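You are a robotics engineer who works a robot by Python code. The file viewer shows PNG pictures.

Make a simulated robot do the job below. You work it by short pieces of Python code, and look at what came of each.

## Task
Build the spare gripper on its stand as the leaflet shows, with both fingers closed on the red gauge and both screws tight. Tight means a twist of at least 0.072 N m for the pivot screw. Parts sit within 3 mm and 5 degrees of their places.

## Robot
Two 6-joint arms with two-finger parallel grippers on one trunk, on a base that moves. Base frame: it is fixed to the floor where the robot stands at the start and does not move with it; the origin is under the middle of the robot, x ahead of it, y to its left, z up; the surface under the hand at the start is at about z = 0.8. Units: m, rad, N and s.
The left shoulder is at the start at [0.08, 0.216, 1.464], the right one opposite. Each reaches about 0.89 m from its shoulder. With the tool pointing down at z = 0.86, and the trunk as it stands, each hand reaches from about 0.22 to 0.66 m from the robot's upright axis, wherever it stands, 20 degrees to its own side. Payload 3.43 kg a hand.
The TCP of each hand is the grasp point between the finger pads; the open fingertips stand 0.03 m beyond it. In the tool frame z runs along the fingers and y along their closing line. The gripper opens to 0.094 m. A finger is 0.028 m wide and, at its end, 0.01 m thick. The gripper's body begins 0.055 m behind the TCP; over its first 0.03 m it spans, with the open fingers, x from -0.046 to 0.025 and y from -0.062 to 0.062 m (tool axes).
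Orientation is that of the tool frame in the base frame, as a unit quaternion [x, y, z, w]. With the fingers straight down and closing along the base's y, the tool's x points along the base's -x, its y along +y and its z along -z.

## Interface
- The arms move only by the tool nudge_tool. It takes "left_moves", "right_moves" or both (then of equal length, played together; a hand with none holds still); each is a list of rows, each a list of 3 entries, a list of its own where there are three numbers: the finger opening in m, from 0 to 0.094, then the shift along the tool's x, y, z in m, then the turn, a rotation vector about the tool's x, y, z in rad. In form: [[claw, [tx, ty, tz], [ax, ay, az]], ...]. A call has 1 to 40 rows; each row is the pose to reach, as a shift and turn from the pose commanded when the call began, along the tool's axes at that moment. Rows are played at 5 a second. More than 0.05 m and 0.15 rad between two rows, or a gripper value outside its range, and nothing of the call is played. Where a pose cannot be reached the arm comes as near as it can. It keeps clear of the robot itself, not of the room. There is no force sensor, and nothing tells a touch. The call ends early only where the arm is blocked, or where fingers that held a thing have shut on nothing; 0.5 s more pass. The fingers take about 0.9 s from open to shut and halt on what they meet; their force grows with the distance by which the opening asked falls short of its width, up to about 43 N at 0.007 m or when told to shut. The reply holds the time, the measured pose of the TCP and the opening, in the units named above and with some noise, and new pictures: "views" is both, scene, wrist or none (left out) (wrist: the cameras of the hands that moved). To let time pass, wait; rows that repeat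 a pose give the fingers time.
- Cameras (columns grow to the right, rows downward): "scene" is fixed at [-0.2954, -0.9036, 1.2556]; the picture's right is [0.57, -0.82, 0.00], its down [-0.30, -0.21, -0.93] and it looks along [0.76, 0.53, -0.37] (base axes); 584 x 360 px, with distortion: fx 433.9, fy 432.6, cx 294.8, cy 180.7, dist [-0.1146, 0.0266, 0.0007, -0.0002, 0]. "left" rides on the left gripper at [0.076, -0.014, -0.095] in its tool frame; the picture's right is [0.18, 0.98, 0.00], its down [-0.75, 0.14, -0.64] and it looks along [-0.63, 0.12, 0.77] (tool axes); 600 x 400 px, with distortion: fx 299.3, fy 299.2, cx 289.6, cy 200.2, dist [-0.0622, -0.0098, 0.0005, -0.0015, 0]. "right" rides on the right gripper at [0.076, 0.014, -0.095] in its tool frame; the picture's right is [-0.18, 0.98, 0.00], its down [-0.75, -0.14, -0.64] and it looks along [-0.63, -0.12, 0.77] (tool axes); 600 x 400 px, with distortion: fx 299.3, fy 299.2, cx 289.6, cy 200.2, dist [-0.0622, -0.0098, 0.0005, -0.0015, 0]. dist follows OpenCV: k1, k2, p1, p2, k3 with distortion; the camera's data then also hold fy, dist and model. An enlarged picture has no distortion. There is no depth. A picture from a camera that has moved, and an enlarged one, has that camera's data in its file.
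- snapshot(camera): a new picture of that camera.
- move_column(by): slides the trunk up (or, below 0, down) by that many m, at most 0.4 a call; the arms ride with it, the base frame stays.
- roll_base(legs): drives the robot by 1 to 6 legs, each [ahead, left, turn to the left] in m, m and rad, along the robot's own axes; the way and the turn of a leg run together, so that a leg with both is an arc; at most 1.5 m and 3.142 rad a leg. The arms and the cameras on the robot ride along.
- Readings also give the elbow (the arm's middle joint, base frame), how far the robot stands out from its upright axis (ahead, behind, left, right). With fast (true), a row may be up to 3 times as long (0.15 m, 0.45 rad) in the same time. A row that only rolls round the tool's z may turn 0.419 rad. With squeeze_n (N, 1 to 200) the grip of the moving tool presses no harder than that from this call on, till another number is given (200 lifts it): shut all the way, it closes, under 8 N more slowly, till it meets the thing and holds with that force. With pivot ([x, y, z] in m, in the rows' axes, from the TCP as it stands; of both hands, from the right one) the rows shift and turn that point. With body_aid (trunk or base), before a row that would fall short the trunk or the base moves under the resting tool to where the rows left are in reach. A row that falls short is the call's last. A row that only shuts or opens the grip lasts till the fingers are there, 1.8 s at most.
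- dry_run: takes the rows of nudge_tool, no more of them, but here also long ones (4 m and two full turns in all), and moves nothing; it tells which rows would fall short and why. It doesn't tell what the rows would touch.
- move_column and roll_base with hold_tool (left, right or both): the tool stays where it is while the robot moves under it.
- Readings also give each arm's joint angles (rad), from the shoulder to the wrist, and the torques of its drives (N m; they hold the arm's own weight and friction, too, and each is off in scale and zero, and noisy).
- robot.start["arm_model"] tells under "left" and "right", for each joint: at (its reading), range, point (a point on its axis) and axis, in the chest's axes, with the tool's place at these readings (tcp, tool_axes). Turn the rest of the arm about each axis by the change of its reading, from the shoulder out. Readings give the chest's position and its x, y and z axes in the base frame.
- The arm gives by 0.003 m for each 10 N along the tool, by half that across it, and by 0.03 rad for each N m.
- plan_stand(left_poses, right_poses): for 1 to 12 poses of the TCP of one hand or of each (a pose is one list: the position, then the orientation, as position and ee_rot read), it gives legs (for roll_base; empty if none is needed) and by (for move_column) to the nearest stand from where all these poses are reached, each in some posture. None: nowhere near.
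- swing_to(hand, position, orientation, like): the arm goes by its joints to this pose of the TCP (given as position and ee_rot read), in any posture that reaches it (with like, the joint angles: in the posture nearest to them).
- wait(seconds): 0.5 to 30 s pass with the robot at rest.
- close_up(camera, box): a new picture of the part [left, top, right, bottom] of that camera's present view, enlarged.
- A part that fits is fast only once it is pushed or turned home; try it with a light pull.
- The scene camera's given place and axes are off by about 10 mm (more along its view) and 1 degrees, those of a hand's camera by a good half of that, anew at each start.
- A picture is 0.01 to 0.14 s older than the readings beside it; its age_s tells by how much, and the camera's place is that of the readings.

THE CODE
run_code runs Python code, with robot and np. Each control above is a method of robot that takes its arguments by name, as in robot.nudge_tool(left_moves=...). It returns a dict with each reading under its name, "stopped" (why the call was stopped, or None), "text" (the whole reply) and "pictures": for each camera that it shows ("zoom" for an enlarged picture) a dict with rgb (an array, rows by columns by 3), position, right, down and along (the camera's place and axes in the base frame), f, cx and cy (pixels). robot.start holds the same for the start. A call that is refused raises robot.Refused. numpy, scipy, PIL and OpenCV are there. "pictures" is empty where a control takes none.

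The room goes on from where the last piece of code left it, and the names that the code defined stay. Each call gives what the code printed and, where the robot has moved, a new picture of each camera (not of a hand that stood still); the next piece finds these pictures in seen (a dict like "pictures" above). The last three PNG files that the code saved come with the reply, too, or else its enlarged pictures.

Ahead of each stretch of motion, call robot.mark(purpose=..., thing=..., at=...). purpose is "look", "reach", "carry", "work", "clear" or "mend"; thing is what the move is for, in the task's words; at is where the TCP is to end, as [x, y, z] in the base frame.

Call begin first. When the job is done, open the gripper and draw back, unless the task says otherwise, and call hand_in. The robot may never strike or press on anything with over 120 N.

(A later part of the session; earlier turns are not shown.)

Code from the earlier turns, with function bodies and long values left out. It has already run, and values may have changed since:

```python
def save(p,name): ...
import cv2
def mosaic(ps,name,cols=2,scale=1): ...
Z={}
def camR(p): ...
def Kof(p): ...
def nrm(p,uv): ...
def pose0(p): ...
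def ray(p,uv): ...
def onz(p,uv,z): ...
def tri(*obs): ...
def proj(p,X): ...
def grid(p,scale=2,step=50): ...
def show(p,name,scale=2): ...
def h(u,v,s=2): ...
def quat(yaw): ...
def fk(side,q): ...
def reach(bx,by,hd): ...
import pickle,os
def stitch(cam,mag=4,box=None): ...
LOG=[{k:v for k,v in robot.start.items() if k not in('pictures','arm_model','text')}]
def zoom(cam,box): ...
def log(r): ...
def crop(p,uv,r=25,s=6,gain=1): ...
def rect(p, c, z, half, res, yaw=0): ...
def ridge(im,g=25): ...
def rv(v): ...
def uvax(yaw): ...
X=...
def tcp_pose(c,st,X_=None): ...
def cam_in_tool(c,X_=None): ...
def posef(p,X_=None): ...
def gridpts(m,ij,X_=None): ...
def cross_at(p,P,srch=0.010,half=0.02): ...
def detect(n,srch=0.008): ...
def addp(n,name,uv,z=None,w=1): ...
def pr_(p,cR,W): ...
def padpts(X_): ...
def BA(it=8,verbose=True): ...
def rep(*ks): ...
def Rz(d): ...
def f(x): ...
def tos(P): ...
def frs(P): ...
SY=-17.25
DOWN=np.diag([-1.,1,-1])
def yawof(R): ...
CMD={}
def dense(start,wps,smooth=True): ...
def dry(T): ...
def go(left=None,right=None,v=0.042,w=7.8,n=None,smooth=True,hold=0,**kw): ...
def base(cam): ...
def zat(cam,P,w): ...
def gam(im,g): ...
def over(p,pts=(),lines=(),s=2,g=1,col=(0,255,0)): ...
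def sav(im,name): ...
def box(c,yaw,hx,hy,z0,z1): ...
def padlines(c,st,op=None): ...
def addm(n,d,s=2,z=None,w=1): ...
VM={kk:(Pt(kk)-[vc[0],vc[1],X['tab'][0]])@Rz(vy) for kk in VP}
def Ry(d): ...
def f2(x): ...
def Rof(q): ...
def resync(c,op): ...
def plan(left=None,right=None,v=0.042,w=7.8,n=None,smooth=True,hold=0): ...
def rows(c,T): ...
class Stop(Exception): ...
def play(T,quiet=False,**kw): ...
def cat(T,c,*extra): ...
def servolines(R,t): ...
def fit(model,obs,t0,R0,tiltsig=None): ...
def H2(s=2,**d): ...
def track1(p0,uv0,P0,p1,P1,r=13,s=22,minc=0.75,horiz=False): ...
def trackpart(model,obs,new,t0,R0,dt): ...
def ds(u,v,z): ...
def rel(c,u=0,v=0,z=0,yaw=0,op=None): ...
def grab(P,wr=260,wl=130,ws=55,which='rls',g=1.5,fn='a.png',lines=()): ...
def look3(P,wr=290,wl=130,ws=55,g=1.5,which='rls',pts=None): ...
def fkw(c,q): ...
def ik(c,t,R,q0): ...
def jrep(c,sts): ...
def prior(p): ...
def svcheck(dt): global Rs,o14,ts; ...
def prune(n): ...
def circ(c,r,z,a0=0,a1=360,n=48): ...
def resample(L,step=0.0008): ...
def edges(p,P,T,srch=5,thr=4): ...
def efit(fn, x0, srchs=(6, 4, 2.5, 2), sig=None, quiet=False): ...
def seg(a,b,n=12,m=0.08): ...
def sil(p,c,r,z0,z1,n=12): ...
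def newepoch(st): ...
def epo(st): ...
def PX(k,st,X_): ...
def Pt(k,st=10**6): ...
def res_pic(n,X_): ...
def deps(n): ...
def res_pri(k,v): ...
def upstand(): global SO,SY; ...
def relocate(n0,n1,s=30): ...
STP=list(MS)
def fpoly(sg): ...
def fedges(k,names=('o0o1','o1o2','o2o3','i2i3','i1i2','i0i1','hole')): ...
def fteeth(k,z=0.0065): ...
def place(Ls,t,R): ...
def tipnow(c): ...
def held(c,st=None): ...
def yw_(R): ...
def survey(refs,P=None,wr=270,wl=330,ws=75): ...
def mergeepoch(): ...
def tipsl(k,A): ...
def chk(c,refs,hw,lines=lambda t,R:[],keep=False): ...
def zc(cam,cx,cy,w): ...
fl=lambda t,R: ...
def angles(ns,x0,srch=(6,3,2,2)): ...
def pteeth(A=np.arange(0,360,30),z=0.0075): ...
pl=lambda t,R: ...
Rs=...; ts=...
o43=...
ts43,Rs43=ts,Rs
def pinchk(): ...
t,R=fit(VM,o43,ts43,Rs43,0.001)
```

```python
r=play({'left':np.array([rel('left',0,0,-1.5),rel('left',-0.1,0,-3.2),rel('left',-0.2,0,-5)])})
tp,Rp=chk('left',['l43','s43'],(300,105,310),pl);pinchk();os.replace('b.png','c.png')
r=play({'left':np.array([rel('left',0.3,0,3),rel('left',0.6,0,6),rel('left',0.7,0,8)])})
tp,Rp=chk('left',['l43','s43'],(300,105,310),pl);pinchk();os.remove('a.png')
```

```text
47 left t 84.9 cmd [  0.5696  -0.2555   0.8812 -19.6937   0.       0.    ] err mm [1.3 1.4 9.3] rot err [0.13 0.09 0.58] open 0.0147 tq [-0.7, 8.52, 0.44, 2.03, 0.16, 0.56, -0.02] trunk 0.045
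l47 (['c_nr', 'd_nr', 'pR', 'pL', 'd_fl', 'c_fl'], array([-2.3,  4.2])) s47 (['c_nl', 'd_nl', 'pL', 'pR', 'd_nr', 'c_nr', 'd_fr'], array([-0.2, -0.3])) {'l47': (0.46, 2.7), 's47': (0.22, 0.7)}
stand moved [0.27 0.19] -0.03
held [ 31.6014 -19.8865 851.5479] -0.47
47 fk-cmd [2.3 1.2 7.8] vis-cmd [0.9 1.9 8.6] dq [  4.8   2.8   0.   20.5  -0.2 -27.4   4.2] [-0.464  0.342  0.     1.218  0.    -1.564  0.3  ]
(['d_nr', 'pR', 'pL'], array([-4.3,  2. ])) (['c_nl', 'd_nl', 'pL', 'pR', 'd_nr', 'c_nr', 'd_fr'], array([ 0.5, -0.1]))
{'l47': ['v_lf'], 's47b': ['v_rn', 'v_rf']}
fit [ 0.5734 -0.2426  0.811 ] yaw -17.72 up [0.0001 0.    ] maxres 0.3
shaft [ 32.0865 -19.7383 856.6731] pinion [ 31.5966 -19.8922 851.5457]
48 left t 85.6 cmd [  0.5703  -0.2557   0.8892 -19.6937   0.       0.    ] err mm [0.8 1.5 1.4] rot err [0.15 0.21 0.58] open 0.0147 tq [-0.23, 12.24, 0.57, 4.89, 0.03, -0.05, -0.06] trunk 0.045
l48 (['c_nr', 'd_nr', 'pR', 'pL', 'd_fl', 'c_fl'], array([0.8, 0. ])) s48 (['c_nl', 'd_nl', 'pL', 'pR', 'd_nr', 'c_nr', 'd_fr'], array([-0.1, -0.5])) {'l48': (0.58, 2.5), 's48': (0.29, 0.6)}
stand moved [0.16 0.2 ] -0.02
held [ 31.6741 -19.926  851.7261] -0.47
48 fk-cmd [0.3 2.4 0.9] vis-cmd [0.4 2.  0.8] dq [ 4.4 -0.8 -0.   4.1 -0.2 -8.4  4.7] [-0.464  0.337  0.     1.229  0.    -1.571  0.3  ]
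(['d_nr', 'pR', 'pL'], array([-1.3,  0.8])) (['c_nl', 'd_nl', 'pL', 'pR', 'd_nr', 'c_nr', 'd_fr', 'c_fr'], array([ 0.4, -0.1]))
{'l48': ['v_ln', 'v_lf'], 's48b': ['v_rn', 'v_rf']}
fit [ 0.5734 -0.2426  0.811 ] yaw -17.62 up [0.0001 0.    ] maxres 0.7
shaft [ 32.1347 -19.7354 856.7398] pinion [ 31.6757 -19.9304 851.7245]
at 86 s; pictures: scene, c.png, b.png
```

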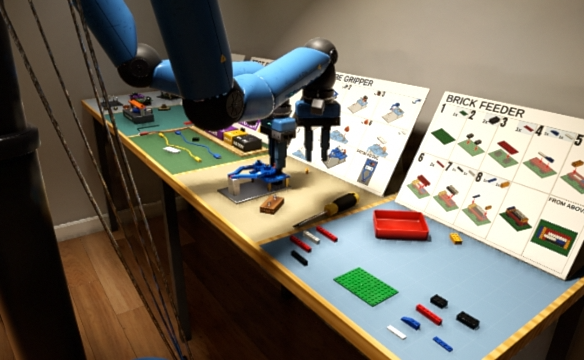

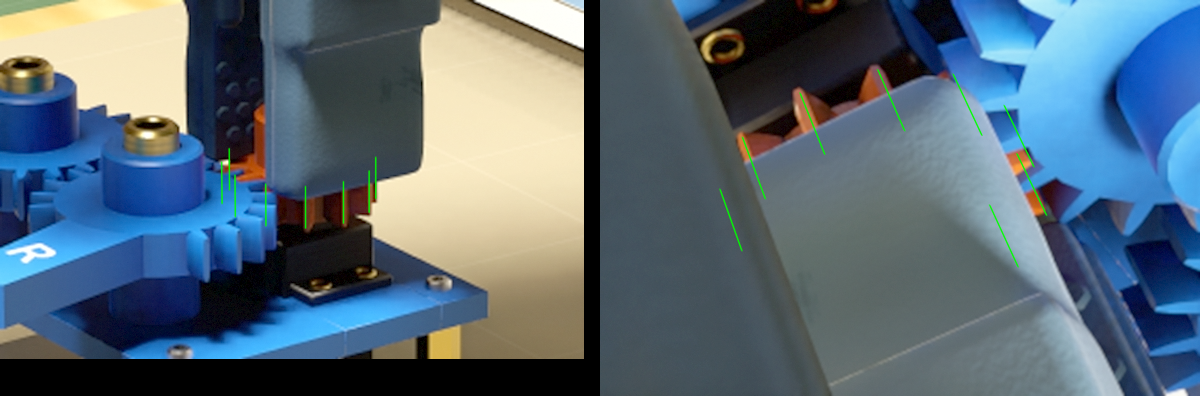

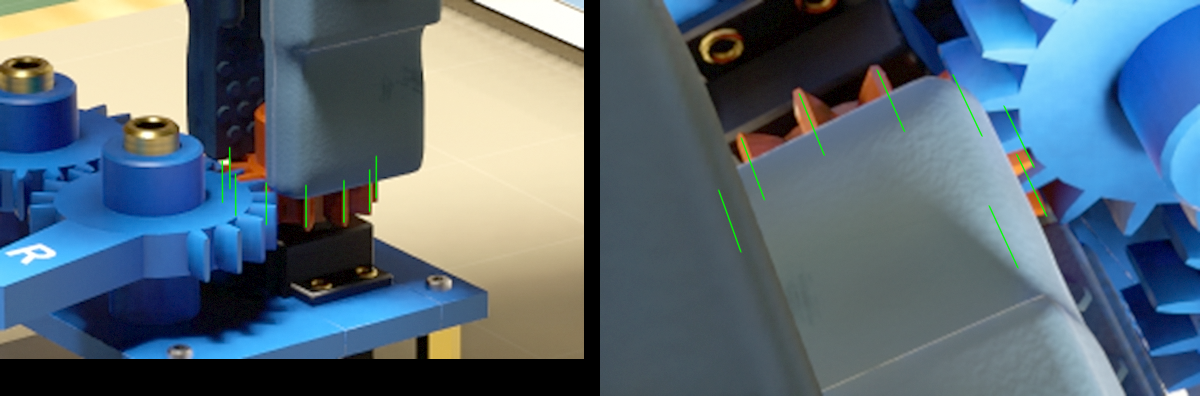

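```python
r=play({'left':np.array([rel('left',0,0,1.1),rel('left',0,0,2.2)])})
tp,Rp=chk('left',['l43','s43'],(300,105,310),pl);pinchk();os.remove('a.png')
mosaic([gam(Z[n]['rgb'][100:320,280:560],1.7) for n in('s48b','s49b')],'c.png',2,2)
```

```text
49 left t 86.3 cmd [  0.5703  -0.2557   0.8914 -19.6937   0.       0.    ] err mm [-1.   2.6  1.3] rot err [0.15 0.21 0.58] open 0.0147 tq [-0.38, 12.77, 0.44, 5.17, 0.01, -0.01, -0.04] trunk 0.045
l49 (['c_nr', 'd_nr', 'pR', 'pL', 'c_fr', 'd_fl', 'c_fl'], array([ 2.2, -4.2])) s49 (['c_nl', 'd_nl', 'pL', 'pR', 'd_nr', 'c_nr', 'd_fr'], array([-0.2, -0.5])) {'l49': (0.84, 3.1), 's49': (0.3, 0.8)}
stand moved [-0.05  0.09] -0.02
held [ 31.8066 -19.779  854.0017] -0.46
49 fk-cmd [-0.1  2.7  1. ] vis-cmd [0.5 2.2 0.9] dq [  4.4  -1.9   0.    5.9  -0.2 -10.1   4.7] [-0.464  0.335  0.     1.239  0.    -1.58   0.3  ]
(['d_nr', 'pR', 'pL'], array([ 1.8, -0.2])) (['c_nl', 'd_nl', 'pL', 'pR', 'd_nr', 'c_nr', 'd_fr', 'c_fr'], array([ 0.5, -0. ]))
{'l49': ['v_ln', 'v_lf'], 's49b': ['v_rn', 'v_rf']}
fit [ 0.5736 -0.2424  0.8131] yaw -17.65 up [0. 0.] maxres 0.8
shaft [ 32.3292 -19.5569 858.8022] pinion [ 31.8133 -19.7819 853.9994]
at 86 s; pictures: scene, b.png, c.png
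```

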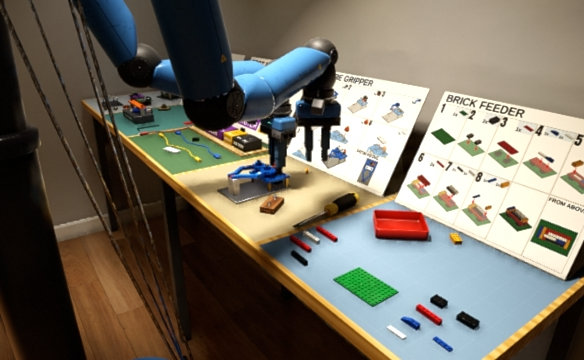

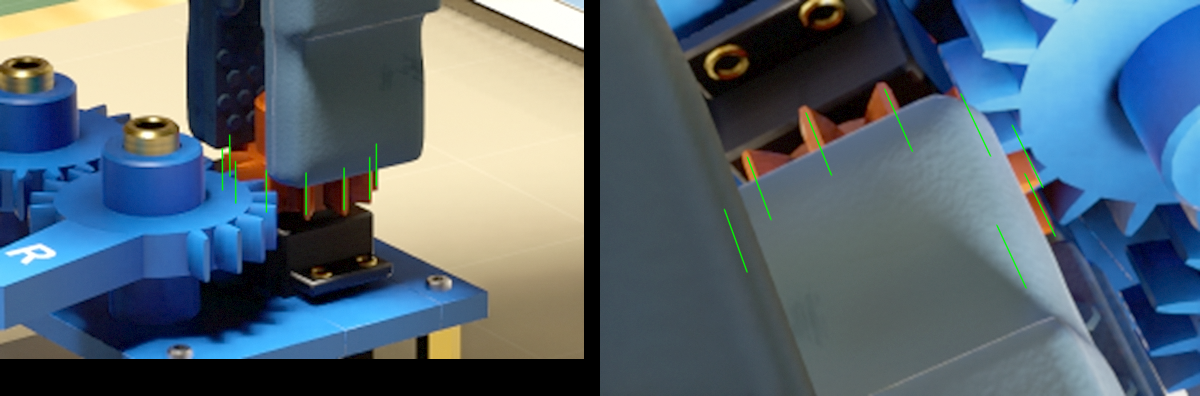

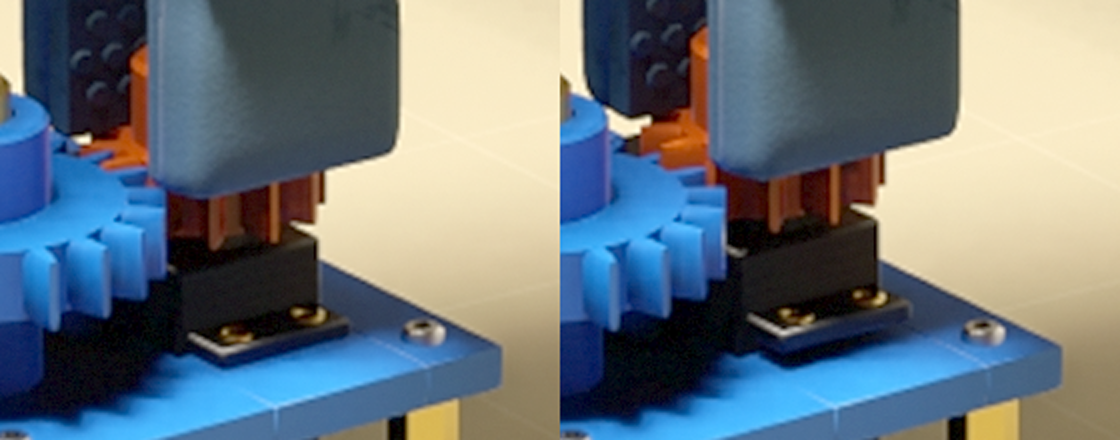

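```python
robot.mark(purpose='clear',thing='pinion',at=rel('left',0,0,30)[:3].tolist())
r=play({'left':np.array([rel('left',0,0,-2),rel('left',0,0,-4),rel('left',0,0,-4,op=0.026)])})
zt=X['tab'][0];Bc=(onz(Z['l_br'],(222,187),zt+0.007)+onz(Z['l_br'],(398,232),zt+0.007))/2;print(Bc)
Z['s_br']=zat('scene',Bc,30);show(Z['s_br'],'a.png')
mosaic([rect(Z[n],Bc,zt+0.007,0.06,0.0003,0) for n in('L0','L1','S1')],'b.png',3)
```

```text
50 left t 87.4 cmd [  0.5703  -0.2557   0.8874 -19.6937   0.026    0.    ] err mm [1.2 1.1 2.4] rot err [-0.21  0.15  0.47] open 0.0256 tq [-0.44, 11.43, 0.59, 4.63, -0.07, 0.11, 0.04] trunk 0.045
[0.6167 0.224  0.8064]
at 87 s; pictures: scene, left, a.png, b.png
```

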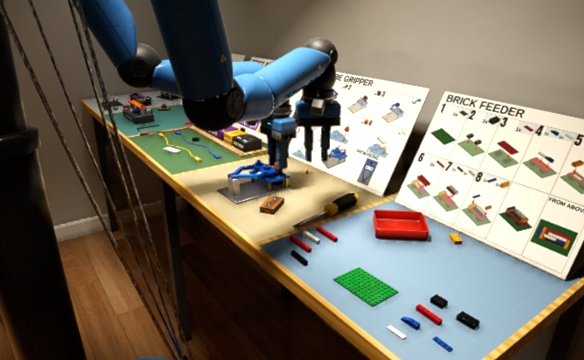

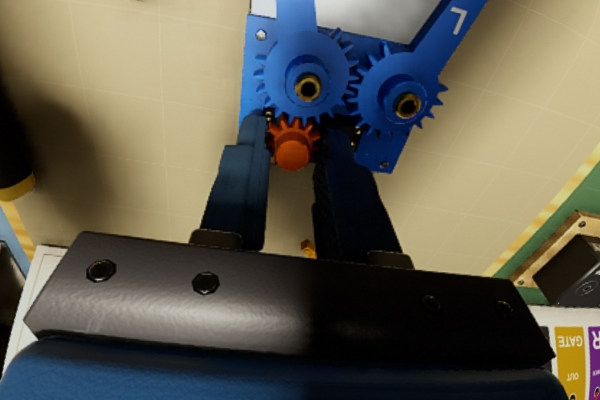

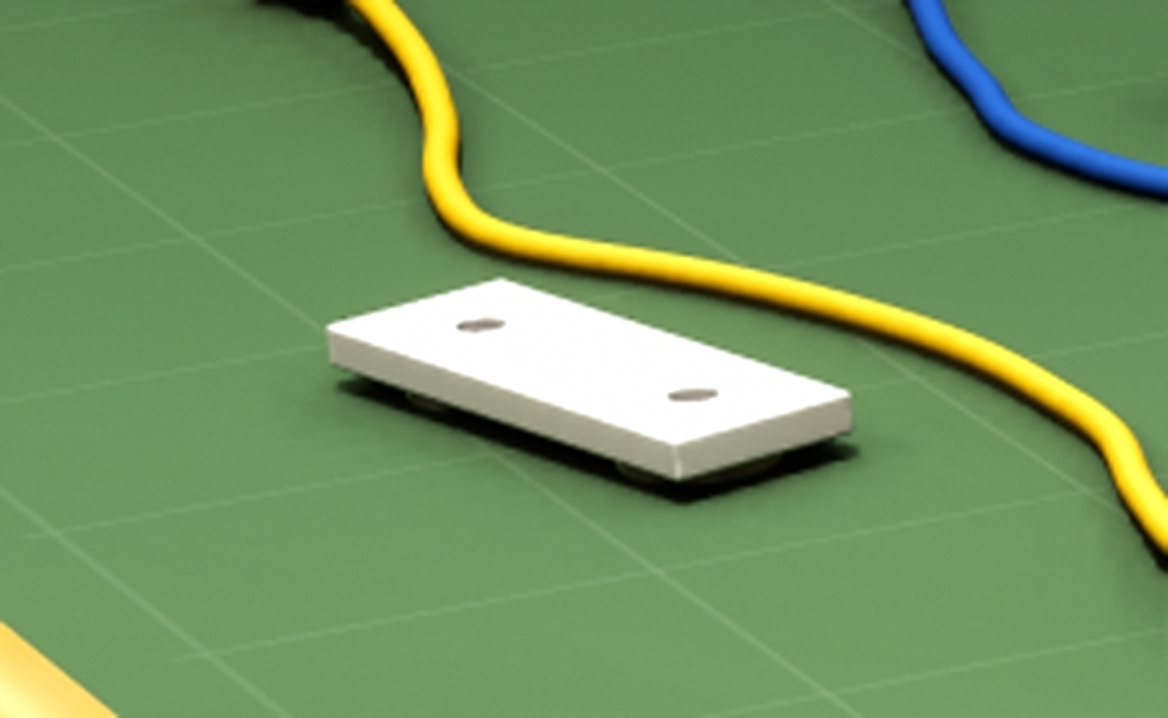

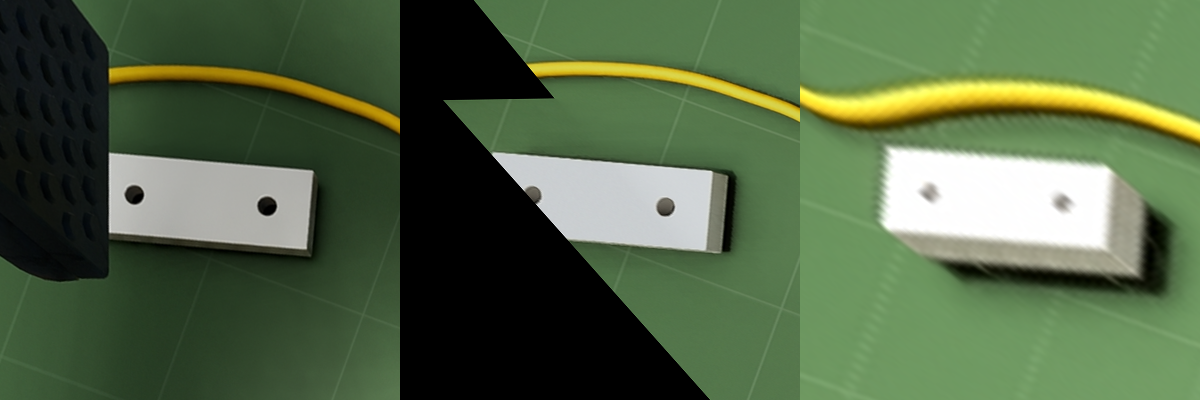

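```python
tg=np.array([Bc[0]+0.0003,Bc[1]-0.0005,0.852]);c0=CMD['left']
robot.mark(purpose='reach',thing='bridge plate',at=[Bc[0],Bc[1],0.83])
r=go(left=[[c0[0],c0[1],0.925,c0[3],0.028],[c0[0]+0.004,c0[1]+0.03,0.93,c0[3],0.032],[tg[0],tg[1]-0.02,0.915,-5,0.08],[*tg,-5,0.08]])
st=len(LOG)-1;Z['L51']=stitch('left',4,[0,0,600,250]);print(detect('L51',0.004));BA(4,verbose=['L51']);prune('L51');BA(3,verbose=['L51']);zt=X['tab'][0]
Z['l51']=zc('left',295,115,260)
def bedges(hl=0.0335,hw=0.012,z=0.0075,r=0.0028):
    c=[[-hw,-hl,z],[hw,-hl,z],[hw,hl,z],[-hw,hl,z]];return [seg(c[i],c[(i+1)%4],20) for i in range(4)]+[circ((0,v),r,z,n=24) for v in(-.02,.02)]
xb=efit(lambda x:{n:place(bedges(x[4]/1e3,x[5]/1e3,x[3]/1e3,x[6]/1e3)[i:],[x[0]/1e3,x[1]/1e3,zt],Rz(x[2])) for n,i in(('l51',0),('s_br',4),('l_br',4))},[*Bc[:2]*1000,-4.7,7.5,33.5,12,2.8],(4,3,2,2))
print(tipnow('left'),yawof(tcp_pose('left',st)[1]))
Z['s51']=zat('scene',frs([0.018,-0.005,0.855]),50);Z['r51']=zat('right',frs([-0.03,0,0.86]),270)
mosaic([over(Z['l51'],lines=place(bedges(*xb[[4,5,3,6]]/1e3),[xb[0]/1e3,xb[1]/1e3,zt],Rz(xb[2]))+padlines('left',st),s=1),over(zat('scene',Bc+[0,0,0.01],40),lines=padlines('left',st),s=1),Z['s51'],Z['r51']],'a.png')
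```

```text
51 left t 91.1 cmd [ 0.617   0.2235  0.852  -5.      0.08    0.    ] err mm [-2.2  1.9 -1.1] rot err [-0.1   0.23  0.19] open 0.08 tq [-0.81, 12.26, 0.89, 4.64, 0.0, -0.07, 0.02] trunk 0.045
{'green': 8}
{'L51': (0.26, 5.2)}
{'L51': (0.13, 0.8)}
efit [616.37 223.61  -4.89   7.4   33.03  12.02   2.82] n {'l51': 122, 's_br': 46, 'l_br': 46} med 0.22
[0.6151 0.2252 0.8201] -4.823883095853284
at 91 s; pictures: scene, left, a.png
```

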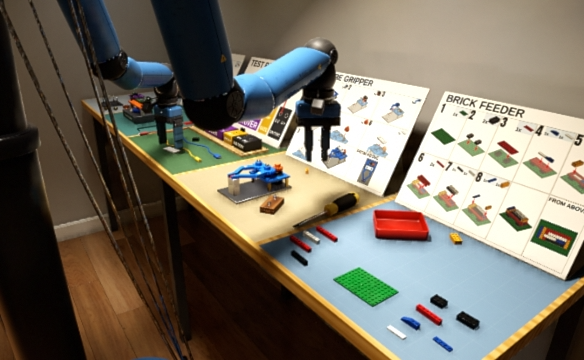

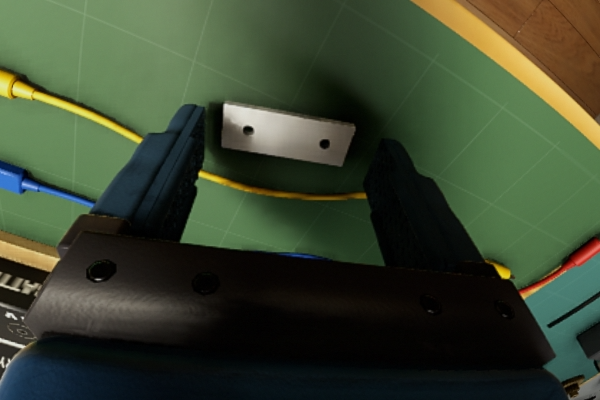

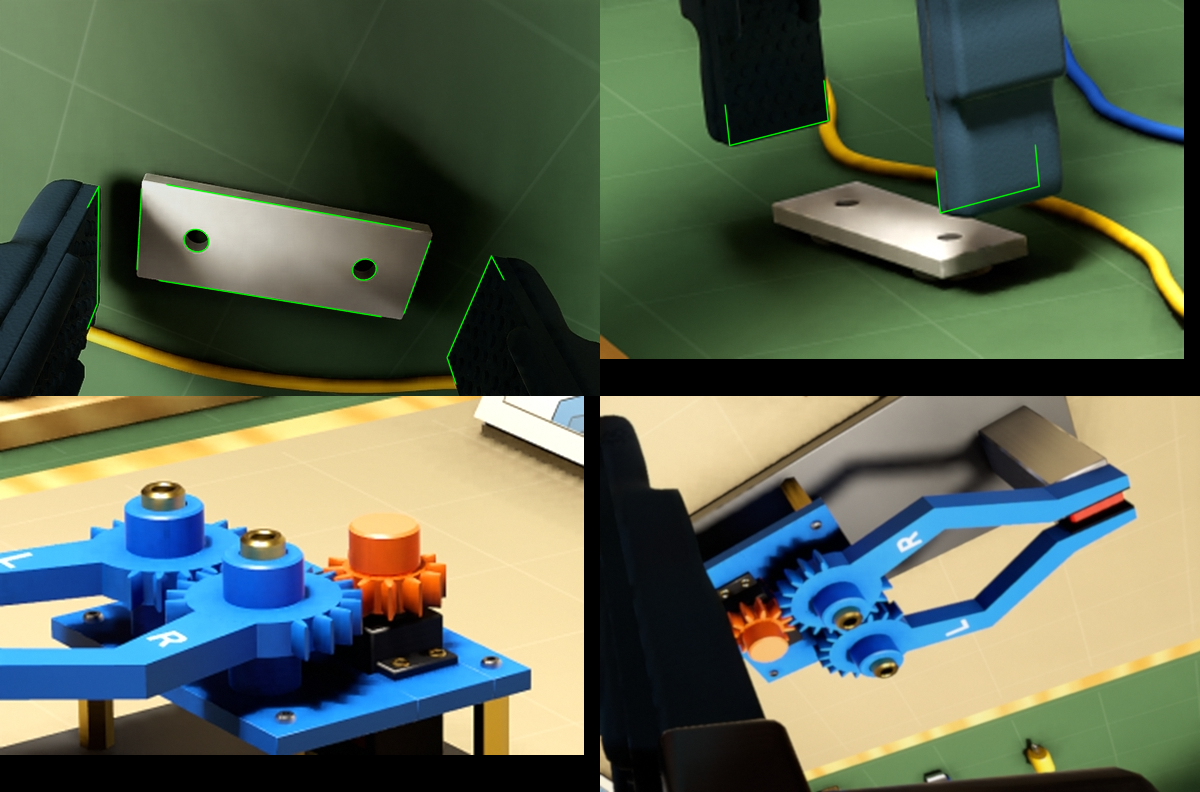

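```python
tg=CMD['left'][:3]+np.array([xb[0]/1e3,xb[1]/1e3,zt+0.0003])-tipnow('left');print(tg)
r=play(cat(plan(left=[[*tg,-5.05,0.076]],n=3),'left',[*tg,-5.05,0]),squeeze_n=16)
Z['l52']=zc('left',295,130,280);Z['L52']=stitch('left',4,[0,0,600,250]);print(detect('L52',0.003));BA(4,verbose=['L52']);prune('L52');BA(3,verbose=False);zt=X['tab'][0]
robot.mark(purpose='carry',thing='bridge plate',at=frs([0,0,0.90]).tolist())
r=go(left=[rel('left',0,0,6)],n=2)
Z['l53']=zc('left',295,130,280);BE=bedges(0.033,0.012,0.0074,0.0028)
xb2=efit(lambda x:{'l52':place(BE[4:],[x[0]/1e3,x[1]/1e3,zt],Rz(x[2]))},xb[:3],(5,3,2))
mosaic([over(Z['l52'],lines=place(BE,[xb2[0]/1e3,xb2[1]/1e3,zt],Rz(xb2[2])),s=1,g=1.2),gam(Z['l53']['rgb'],1.2)],'a.png')
t,R=tcp_pose('left',52);INH=(R.T@(np.array([xb2[0]/1e3,xb2[1]/1e3,zt])-t),R.T@Rz(xb2[2]));print(INH[0],yawof(R))
```

```text
[0.6182 0.2219 0.8315]
52 left t 93.7 cmd [ 0.6182  0.2219  0.8315 -5.05    0.      0.    ] err mm [ 0.3  1.5 -0.3] rot err [-0.1   0.23  0.24] open 0.0652 tq [0.53, 13.14, 0.67, 4.07, -0.07, 0.12, -0.09] trunk 0.045
{'green': 5}
{'L52': (0.13, 0.6)}
53 left t 94.7 cmd [ 0.6182  0.2219  0.8375 -5.05    0.      0.    ] err mm [-1.5  2.3  0.2] rot err [-0.21  0.35  0.24] open 0.0652 tq [-0.1, 13.39, 0.65, 4.4, 0.03, 0.07, -0.04] trunk 0.045
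efit [616.14 223.6   -4.9 ] n {'l52': 46} med 0.14
[0.0008 0.0002 0.0317] -4.837722869022675
at 95 s; pictures: scene, left, a.png
```

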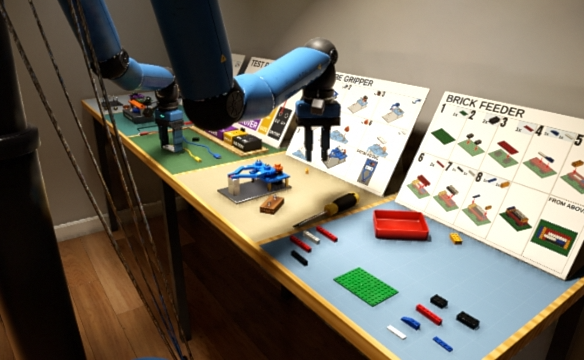

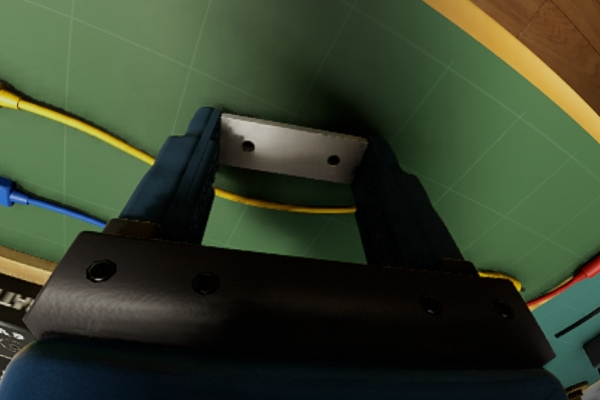

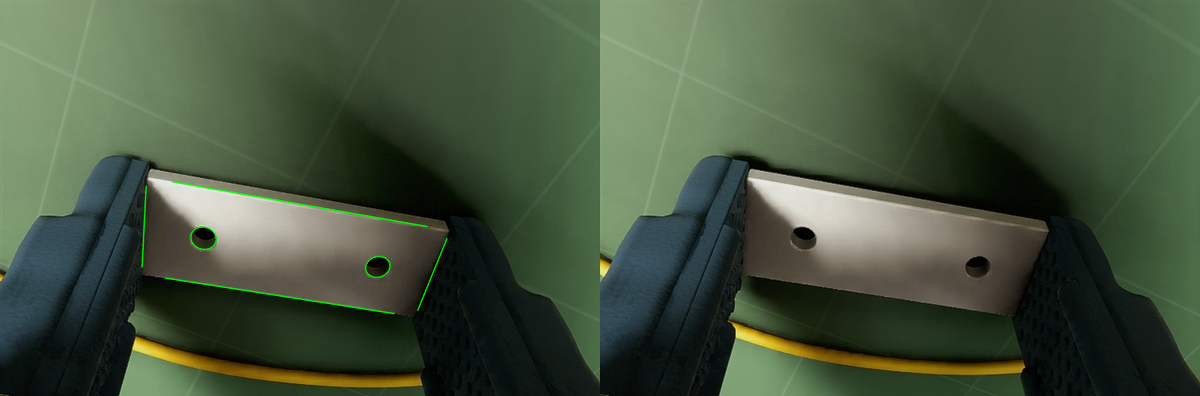

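```python
yw=-4.84+(SY-xb2[2])-0.3;tg=frs([0,0,0.8753])-Rz(yw)@DOWN@INH[0]-[0.0003,0.0026,0.0018];c0=CMD['left']
r=go(left=[[c0[0]-0.003,c0[1]-0.03,0.875,-6,0],[0.575,-0.04,0.92,-15,0],[tg[0]+0.003,tg[1]+0.02,0.927,yw,0],[tg[0],tg[1],0.919,yw,0],[*tg,yw,0]],v=0.036)
st=len(LOG)-1;Z['l54']=zc('left',290,115,310);Z['L54']=stitch('left',4,[0,0,600,250]);print(detect('L54',0.004))
Z['r54']=zat('right',frs([0.005,-0.005,0.865]),140);Z['s54']=zat('scene',frs([0.010,-0.005,0.858]),50);print(relocate('r43','r54'),relocate('s43','s54'),relocate('l43','l54'),relocate('l27','l54'))
BA(4,verbose=['L54','l54','s54']);upstand();tp,Rp=held('left');print(tos(tp)*1000,yw_(Rp)-SY,Rp[:2,2])
bl=lambda t,R:place(BE,t,R)
sav(over(Z['l54'],pts=[Pt(k) for k in STP],lines=bl(tp,Rp),g=1.3),'a.png')
mosaic([over(Z[n],pts=[Pt(k) for k in STP],lines=bl(tp,Rp),s=1,g=1.3) for n in('r54','s54')],'b.png')
```

```text
54 left t 98.4 cmd [  0.5459  -0.2274   0.9052 -18.0987   0.       0.    ] err mm [-0.9  2.8  2.8] rot err [-0.08  0.24  0.27] open 0.0652 tq [-0.04, 10.83, 0.58, 5.0, 0.05, -0.05, -0.07] trunk 0.045
{'tan': 18, 'green': 2}
[] (['c_nl', 'd_nl', 'd_nr', 'c_nr', 'c_fr'], array([0.5, 0.6])) (['c_fl'], array([-0.1, -0.4])) (['c_fl', 'c_nr', 'd_nr'], array([-0.3,  0. ]))
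{'L54': (0.23, 0.6), 'l54': (1.35, 2.3), 's54': (0.41, 0.6)}
[ -1.0225  -0.3035 876.1877] -0.13356026706416202 [0.0005 0.0009]
at 98 s; pictures: scene, left, a.png, b.png
```

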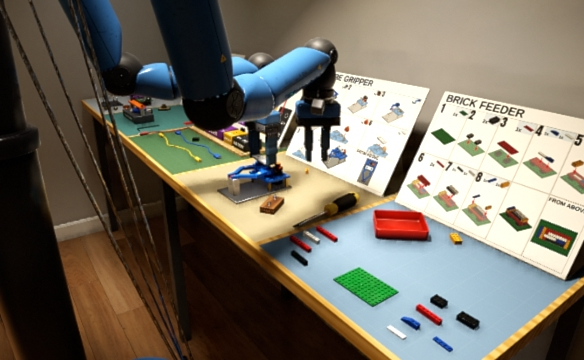

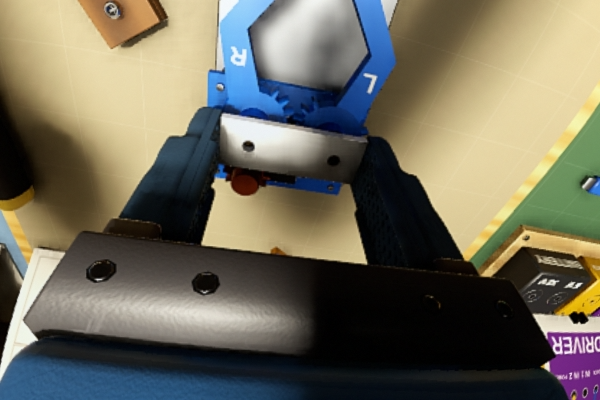

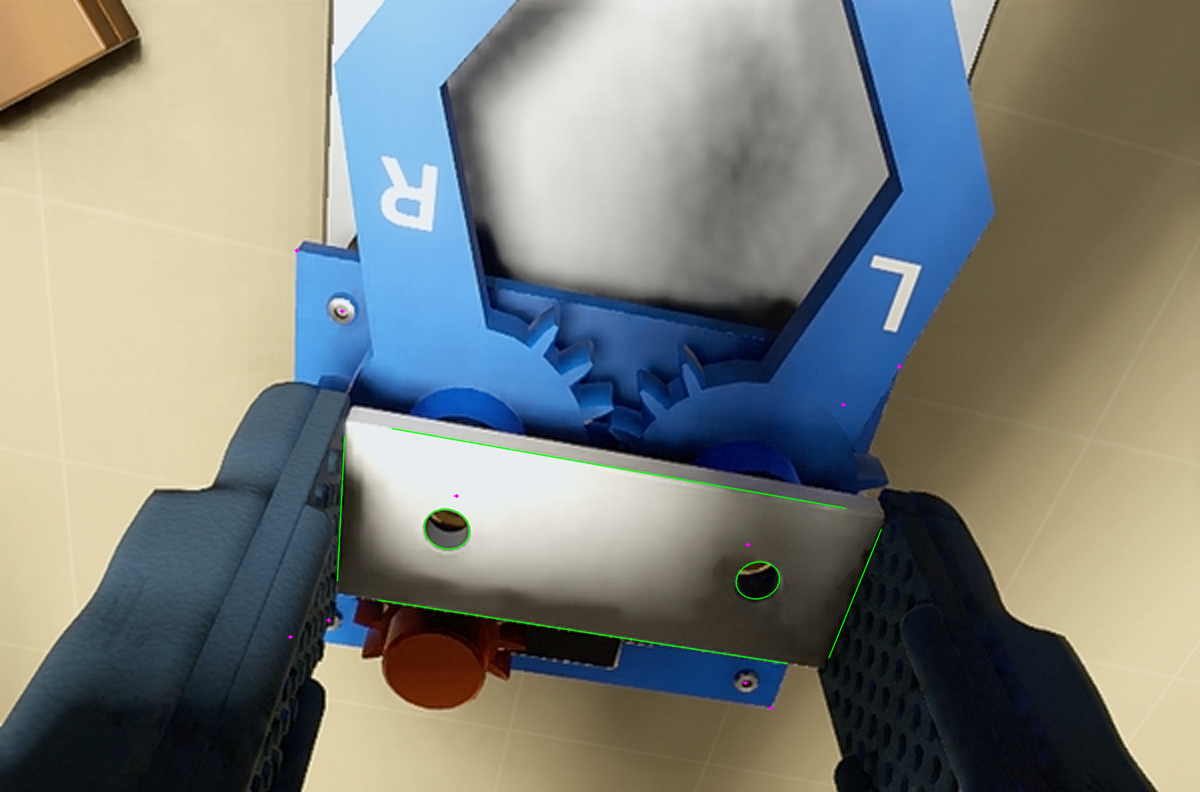

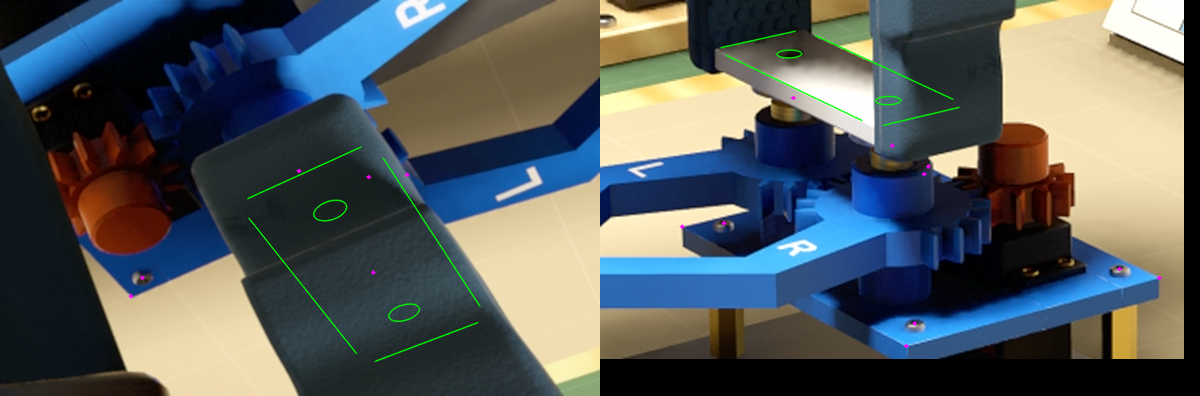

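```python
addm('l54',dict(d_fl=(746,682)));BA(3,verbose=False)
r=play({'left':np.array([rel('left',0.9,0.3,-z,0.1) for z in(0.8,2.2,3.8,5.5,7.3)])})
tp,Rp=chk('left',['l54','s54'],(290,115,310),bl)
sav(over(zat('scene',frs([0.0,0,0.868]),32),g=1.6,s=1),'b.png')
```

```text
55 left t 99.6 cmd [  0.5468  -0.2274   0.8979 -17.9987   0.       0.    ] err mm [-0.9  2.8  3.9] rot err [0.04 0.23 0.17] open 0.0653 tq [-0.25, 10.0, 0.47, 4.16, -0.23, 0.44, 0.0] trunk 0.045
l55 (['c_fl', 'c_nr', 'd_nr', 'd_fl'], array([ 0.8, -3.5])) s55 (['c_nl', 'd_nl', 'd_nr', 'c_nr'], array([-0.1, -0.4])) {'l55': (1.34, 2.5), 's55': (0.21, 0.7)}
stand moved [0.19 0.24] 0.07
held [  0.1965   0.1823 871.7488] -0.1
55 fk-cmd [0.  2.6 3.4] vis-cmd [-0.2  2.7  5.5] dq [  6.3  -1.2  -0.   12.3   2.8 -17.2  -2.9] [-0.442  0.225  0.     1.424  0.003 -1.655  0.302]
at 100 s; pictures: scene, left, a.png, b.png
```

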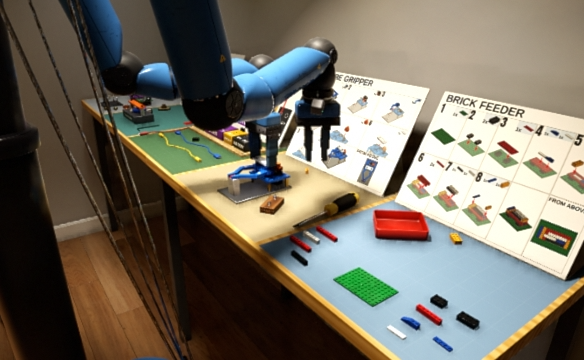

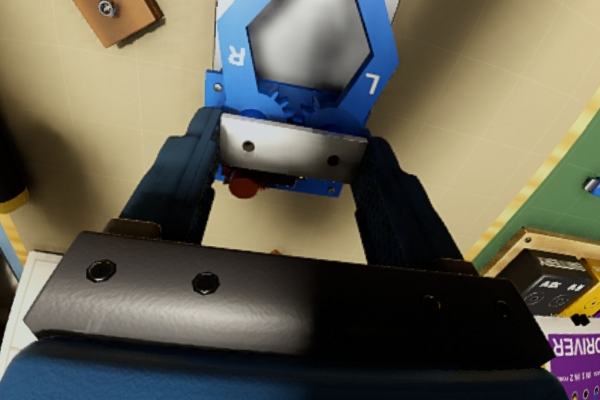

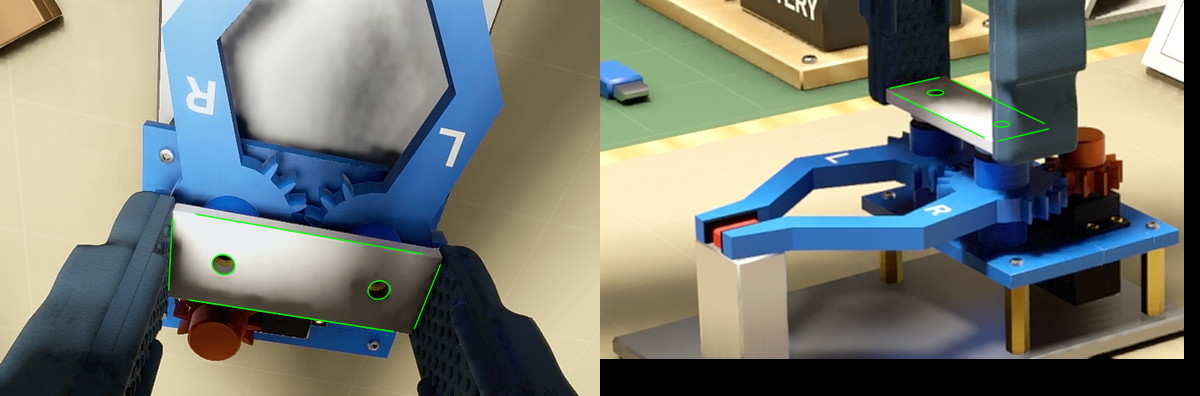

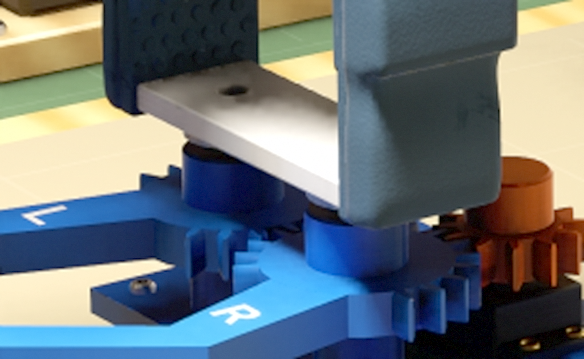

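```python
robot.mark(purpose='work',thing='bridge plate',at=frs([0,0,0.901]).tolist())
r=play({'left':np.array([rel('left',-0.5,-0.1,0),rel('left',-0.9,-0.15,-0.3),rel('left',-1.0,-0.15,-1.3)])})
tp,Rp=chk('left',['l54','s54'],(290,115,310),bl)
sav(over(zat('scene',frs([0.0,0,0.868]),32),g=1.6,s=1),'b.png');os.remove('a.png')
```

```text
56 left t 100.4 cmd [  0.5458  -0.2272   0.8966 -17.9987   0.       0.    ] err mm [-0.   2.6  5.2] rot err [0.02 0.11 0.05] open 0.0652 tq [-0.16, 7.09, 0.59, 2.66, -0.04, 0.25, -0.08] trunk 0.045
l56 (['c_fl', 'c_nr', 'd_nr'], array([-1.5,  1.2])) s56 (['c_nl', 'd_nl', 'd_nr', 'c_nr'], array([-0.1, -0.4])) {'l56': (1.3, 1.5), 's56': (0.31, 0.7)}
stand moved [0.23 0.11] -0.05
held [  0.1066   0.1195 870.4456] -0.1
56 fk-cmd [1.6 1.8 5.3] vis-cmd [0.6 2.5 5.5] dq [  6.3   1.3   0.   14.9   1.8 -18.3  -3.9] [-0.443  0.225  0.     1.426  0.002 -1.653  0.302]
at 100 s; pictures: scene, b.png
```

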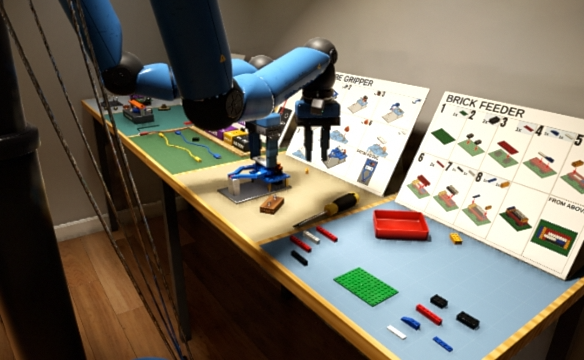

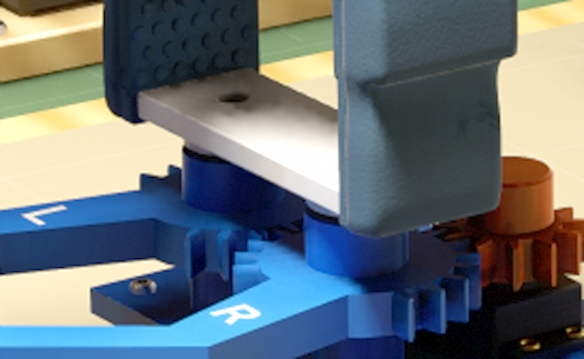

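```python
A=onz(Z['s_br'],h(678,444),zt+0.0074);print([(t,(proj(Z['s_br'],A-[0,0,t/1e3])[0]*2+.5).round()) for t in(3,4,5)])
r=play({'left':np.array([rel('left',-0.15,0,-1.4),rel('left',-0.3,0,-3)])})
tp,Rp=chk('left',['l54','s54'],(290,115,310),bl)
mosaic([over(zat('scene',frs([0.0,0,0.868]),32),g=1.6,s=1),gam(zat('left',frs([0,-0.02,0.877]),40)['rgb'],1.6)],'b.png');os.remove('a.png')
```

```text
[(3, array([681., 470.])), (4, array([681., 478.])), (5, array([682., 487.]))]
57 left t 101.0 cmd [  0.5455  -0.2271   0.8936 -17.9987   0.       0.    ] err mm [0.3 2.5 8.1] rot err [0.02 0.11 0.05] open 0.0653 tq [-0.9, 7.44, 0.47, 1.7, 0.07, 0.54, 0.0] trunk 0.045
l57 (['c_fl', 'c_nr', 'd_nr', 'd_fl'], array([-1.6,  1.4])) s57 (['c_nl', 'd_nl', 'd_nr', 'c_nr'], array([-0.1, -0.4])) {'l57': (1.51, 2.2), 's57': (0.28, 0.6)}
stand moved [0.28 0.14] 0.03
held [  0.2949   0.0293 870.2305] -0.14
57 fk-cmd [2.4 1.3 7.9] vis-cmd [1.  2.3 8.3] dq [  6.5   3.7  -0.   19.9   1.8 -25.6  -4.1] [-0.443  0.227  0.     1.422  0.002 -1.651  0.302]
at 101 s; pictures: scene, b.png
```

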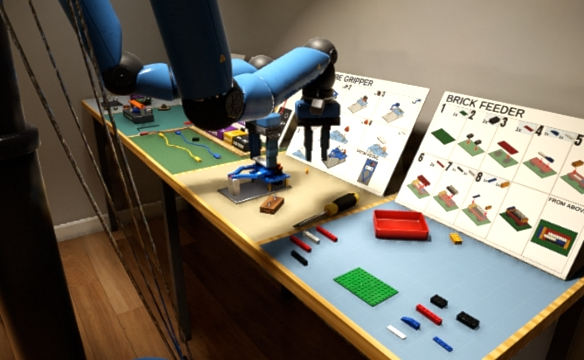

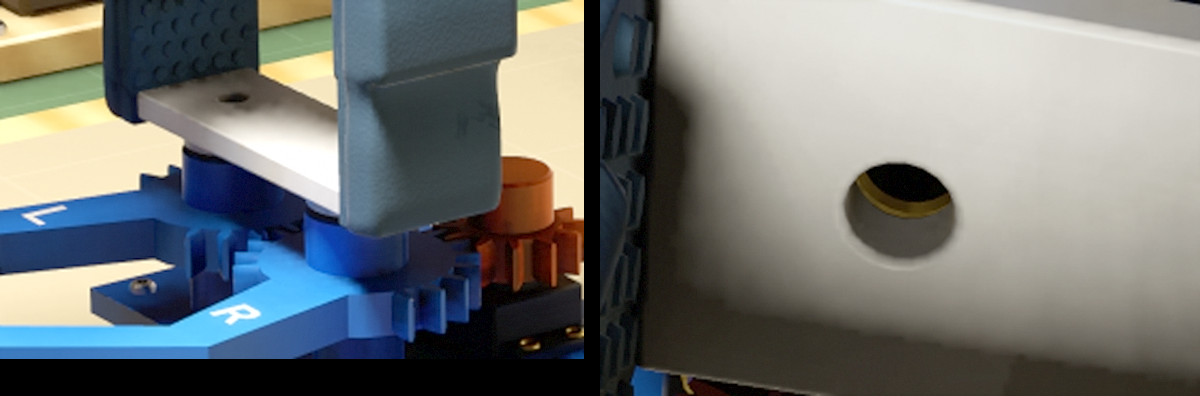

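```python
r=play({'left':np.array([rel('left',0.4,0,3),rel('left',0.8,0,6),rel('left',0.9,0,8.6)])})
tp,Rp=chk('left',['l54','s54'],(290,115,310),bl)
mosaic([over(zat('scene',frs([0.0,0,0.868]),32),g=1.6,s=1),gam(zat('left',frs([0,-0.02,0.877]),40)['rgb'],1.6)],'b.png');os.remove('a.png')
```

```text
58 left t 101.8 cmd [  0.5464  -0.2274   0.9022 -17.9987   0.       0.    ] err mm [-0.5  2.8 -0.4] rot err [0.07 0.45 0.05] open 0.0652 tq [-0.24, 12.42, 0.37, 5.54, 0.12, 0.42, -0.14] trunk 0.045
l58 (['c_fl', 'c_nr', 'd_nr', 'd_fl'], array([-0.7, -0.3])) s58 (['c_nl', 'd_nl', 'd_nr', 'c_nr'], array([-0.1, -0.4])) {'l58': (0.73, 1.2), 's58': (0.26, 0.6)}
stand moved [0.05 0.05] 0.06
held [  0.1505   0.0342 870.6014] -0.17
58 fk-cmd [0.4 2.2 0.4] vis-cmd [0.2 2.6 0.1] dq [ 5.9  0.4  0.   0.7  2.8 -6.2 -3.5] [-0.443  0.225  0.     1.428  0.003 -1.658  0.302]
at 102 s; pictures: scene, b.png
```

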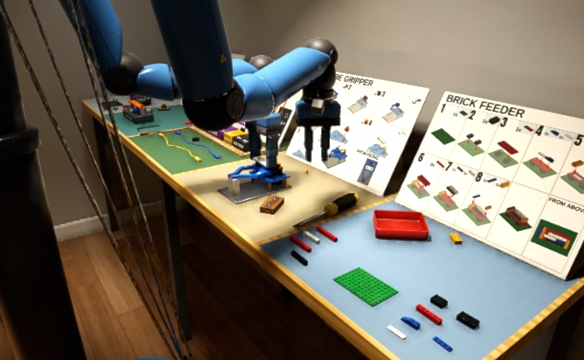

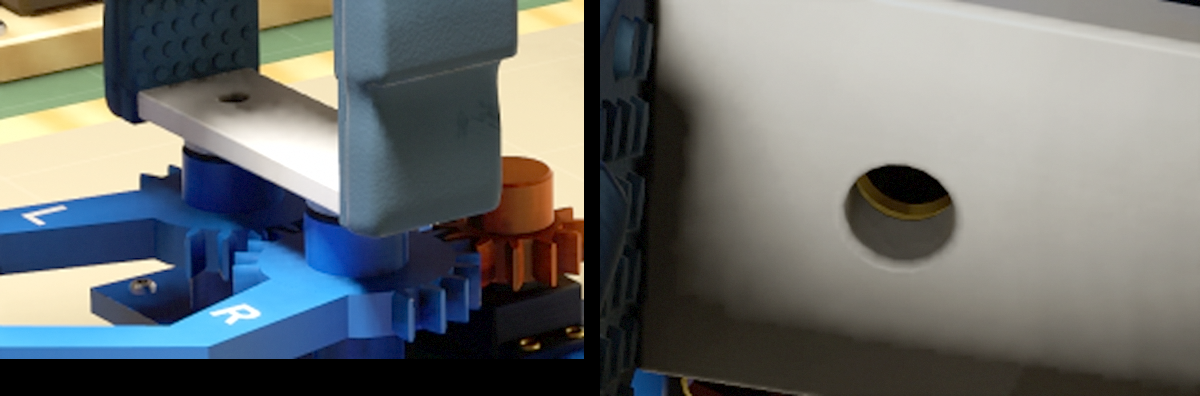

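```python
pk=frs([-0.03,0.24,0.993]);robot.mark(purpose='clear',thing='bridge plate',at=pk.tolist())
r=play({'left':np.array([rel('left',0,0,-1.8),rel('left',0,0,-1.8,op=0.078)])});c0=CMD['left']
r=go(left=[[c0[0],c0[1],0.94,c0[3],0.078],[c0[0]+0.004,c0[1]+0.03,0.955,c0[3]-3,0.074],[*pk,-52,0.04]])
st=len(LOG)-1;Z['R60']=stitch('right',4,[0,0,600,300]);Z['L60']=stitch('left',4,[0,0,600,250]);print(detect('R60',0.003),detect('L60',0.003));BA(4,verbose=['R60','L60'])
Z['rA']=zc('right',428,95,50);Z['rB']=zc('right',457,45,50);Z['sk']=zc('scene',271,202,28)
mosaic([Z['rA'],Z['rB']],'a.png');show(Z['sk'],'b.png')
Z['l60']=zat('left',frs([0.0,0,0.865]),130)
mosaic([Z['l60'],cv2.resize(Z['R0']['rgb'][1285:1375,1850:1950],None,fx=4.4,fy=4.4,interpolation=cv2.INTER_CUBIC)],'c.png')
```

```text
59 left t 102.9 cmd [  0.5464  -0.2274   0.9004 -17.9987   0.078    0.    ] err mm [1.4 2.2 1.9] rot err [-0.04  0.47  0.17] open 0.0781 tq [-0.01, 10.78, 0.65, 5.11, 0.06, 0.09, -0.07] trunk 0.045
60 left t 105.5 cmd [  0.5906   0.0132   0.993  -52.       0.04     0.    ] err mm [0.2 2.3 1.9] rot err [-0.46  0.35  0.05] open 0.0476 tq [0.18, 9.74, 0.51, 4.74, -0.05, 0.12, -0.02] trunk 0.045
{'tan': 14, 'blue': 4, 'green': 1} {'tan': 18, 'green': 9}
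{'R60': (0.19, 0.5), 'L60': (0.22, 2.2)}
at 106 s; pictures: scene, left, a.png, b.png, c.png
```

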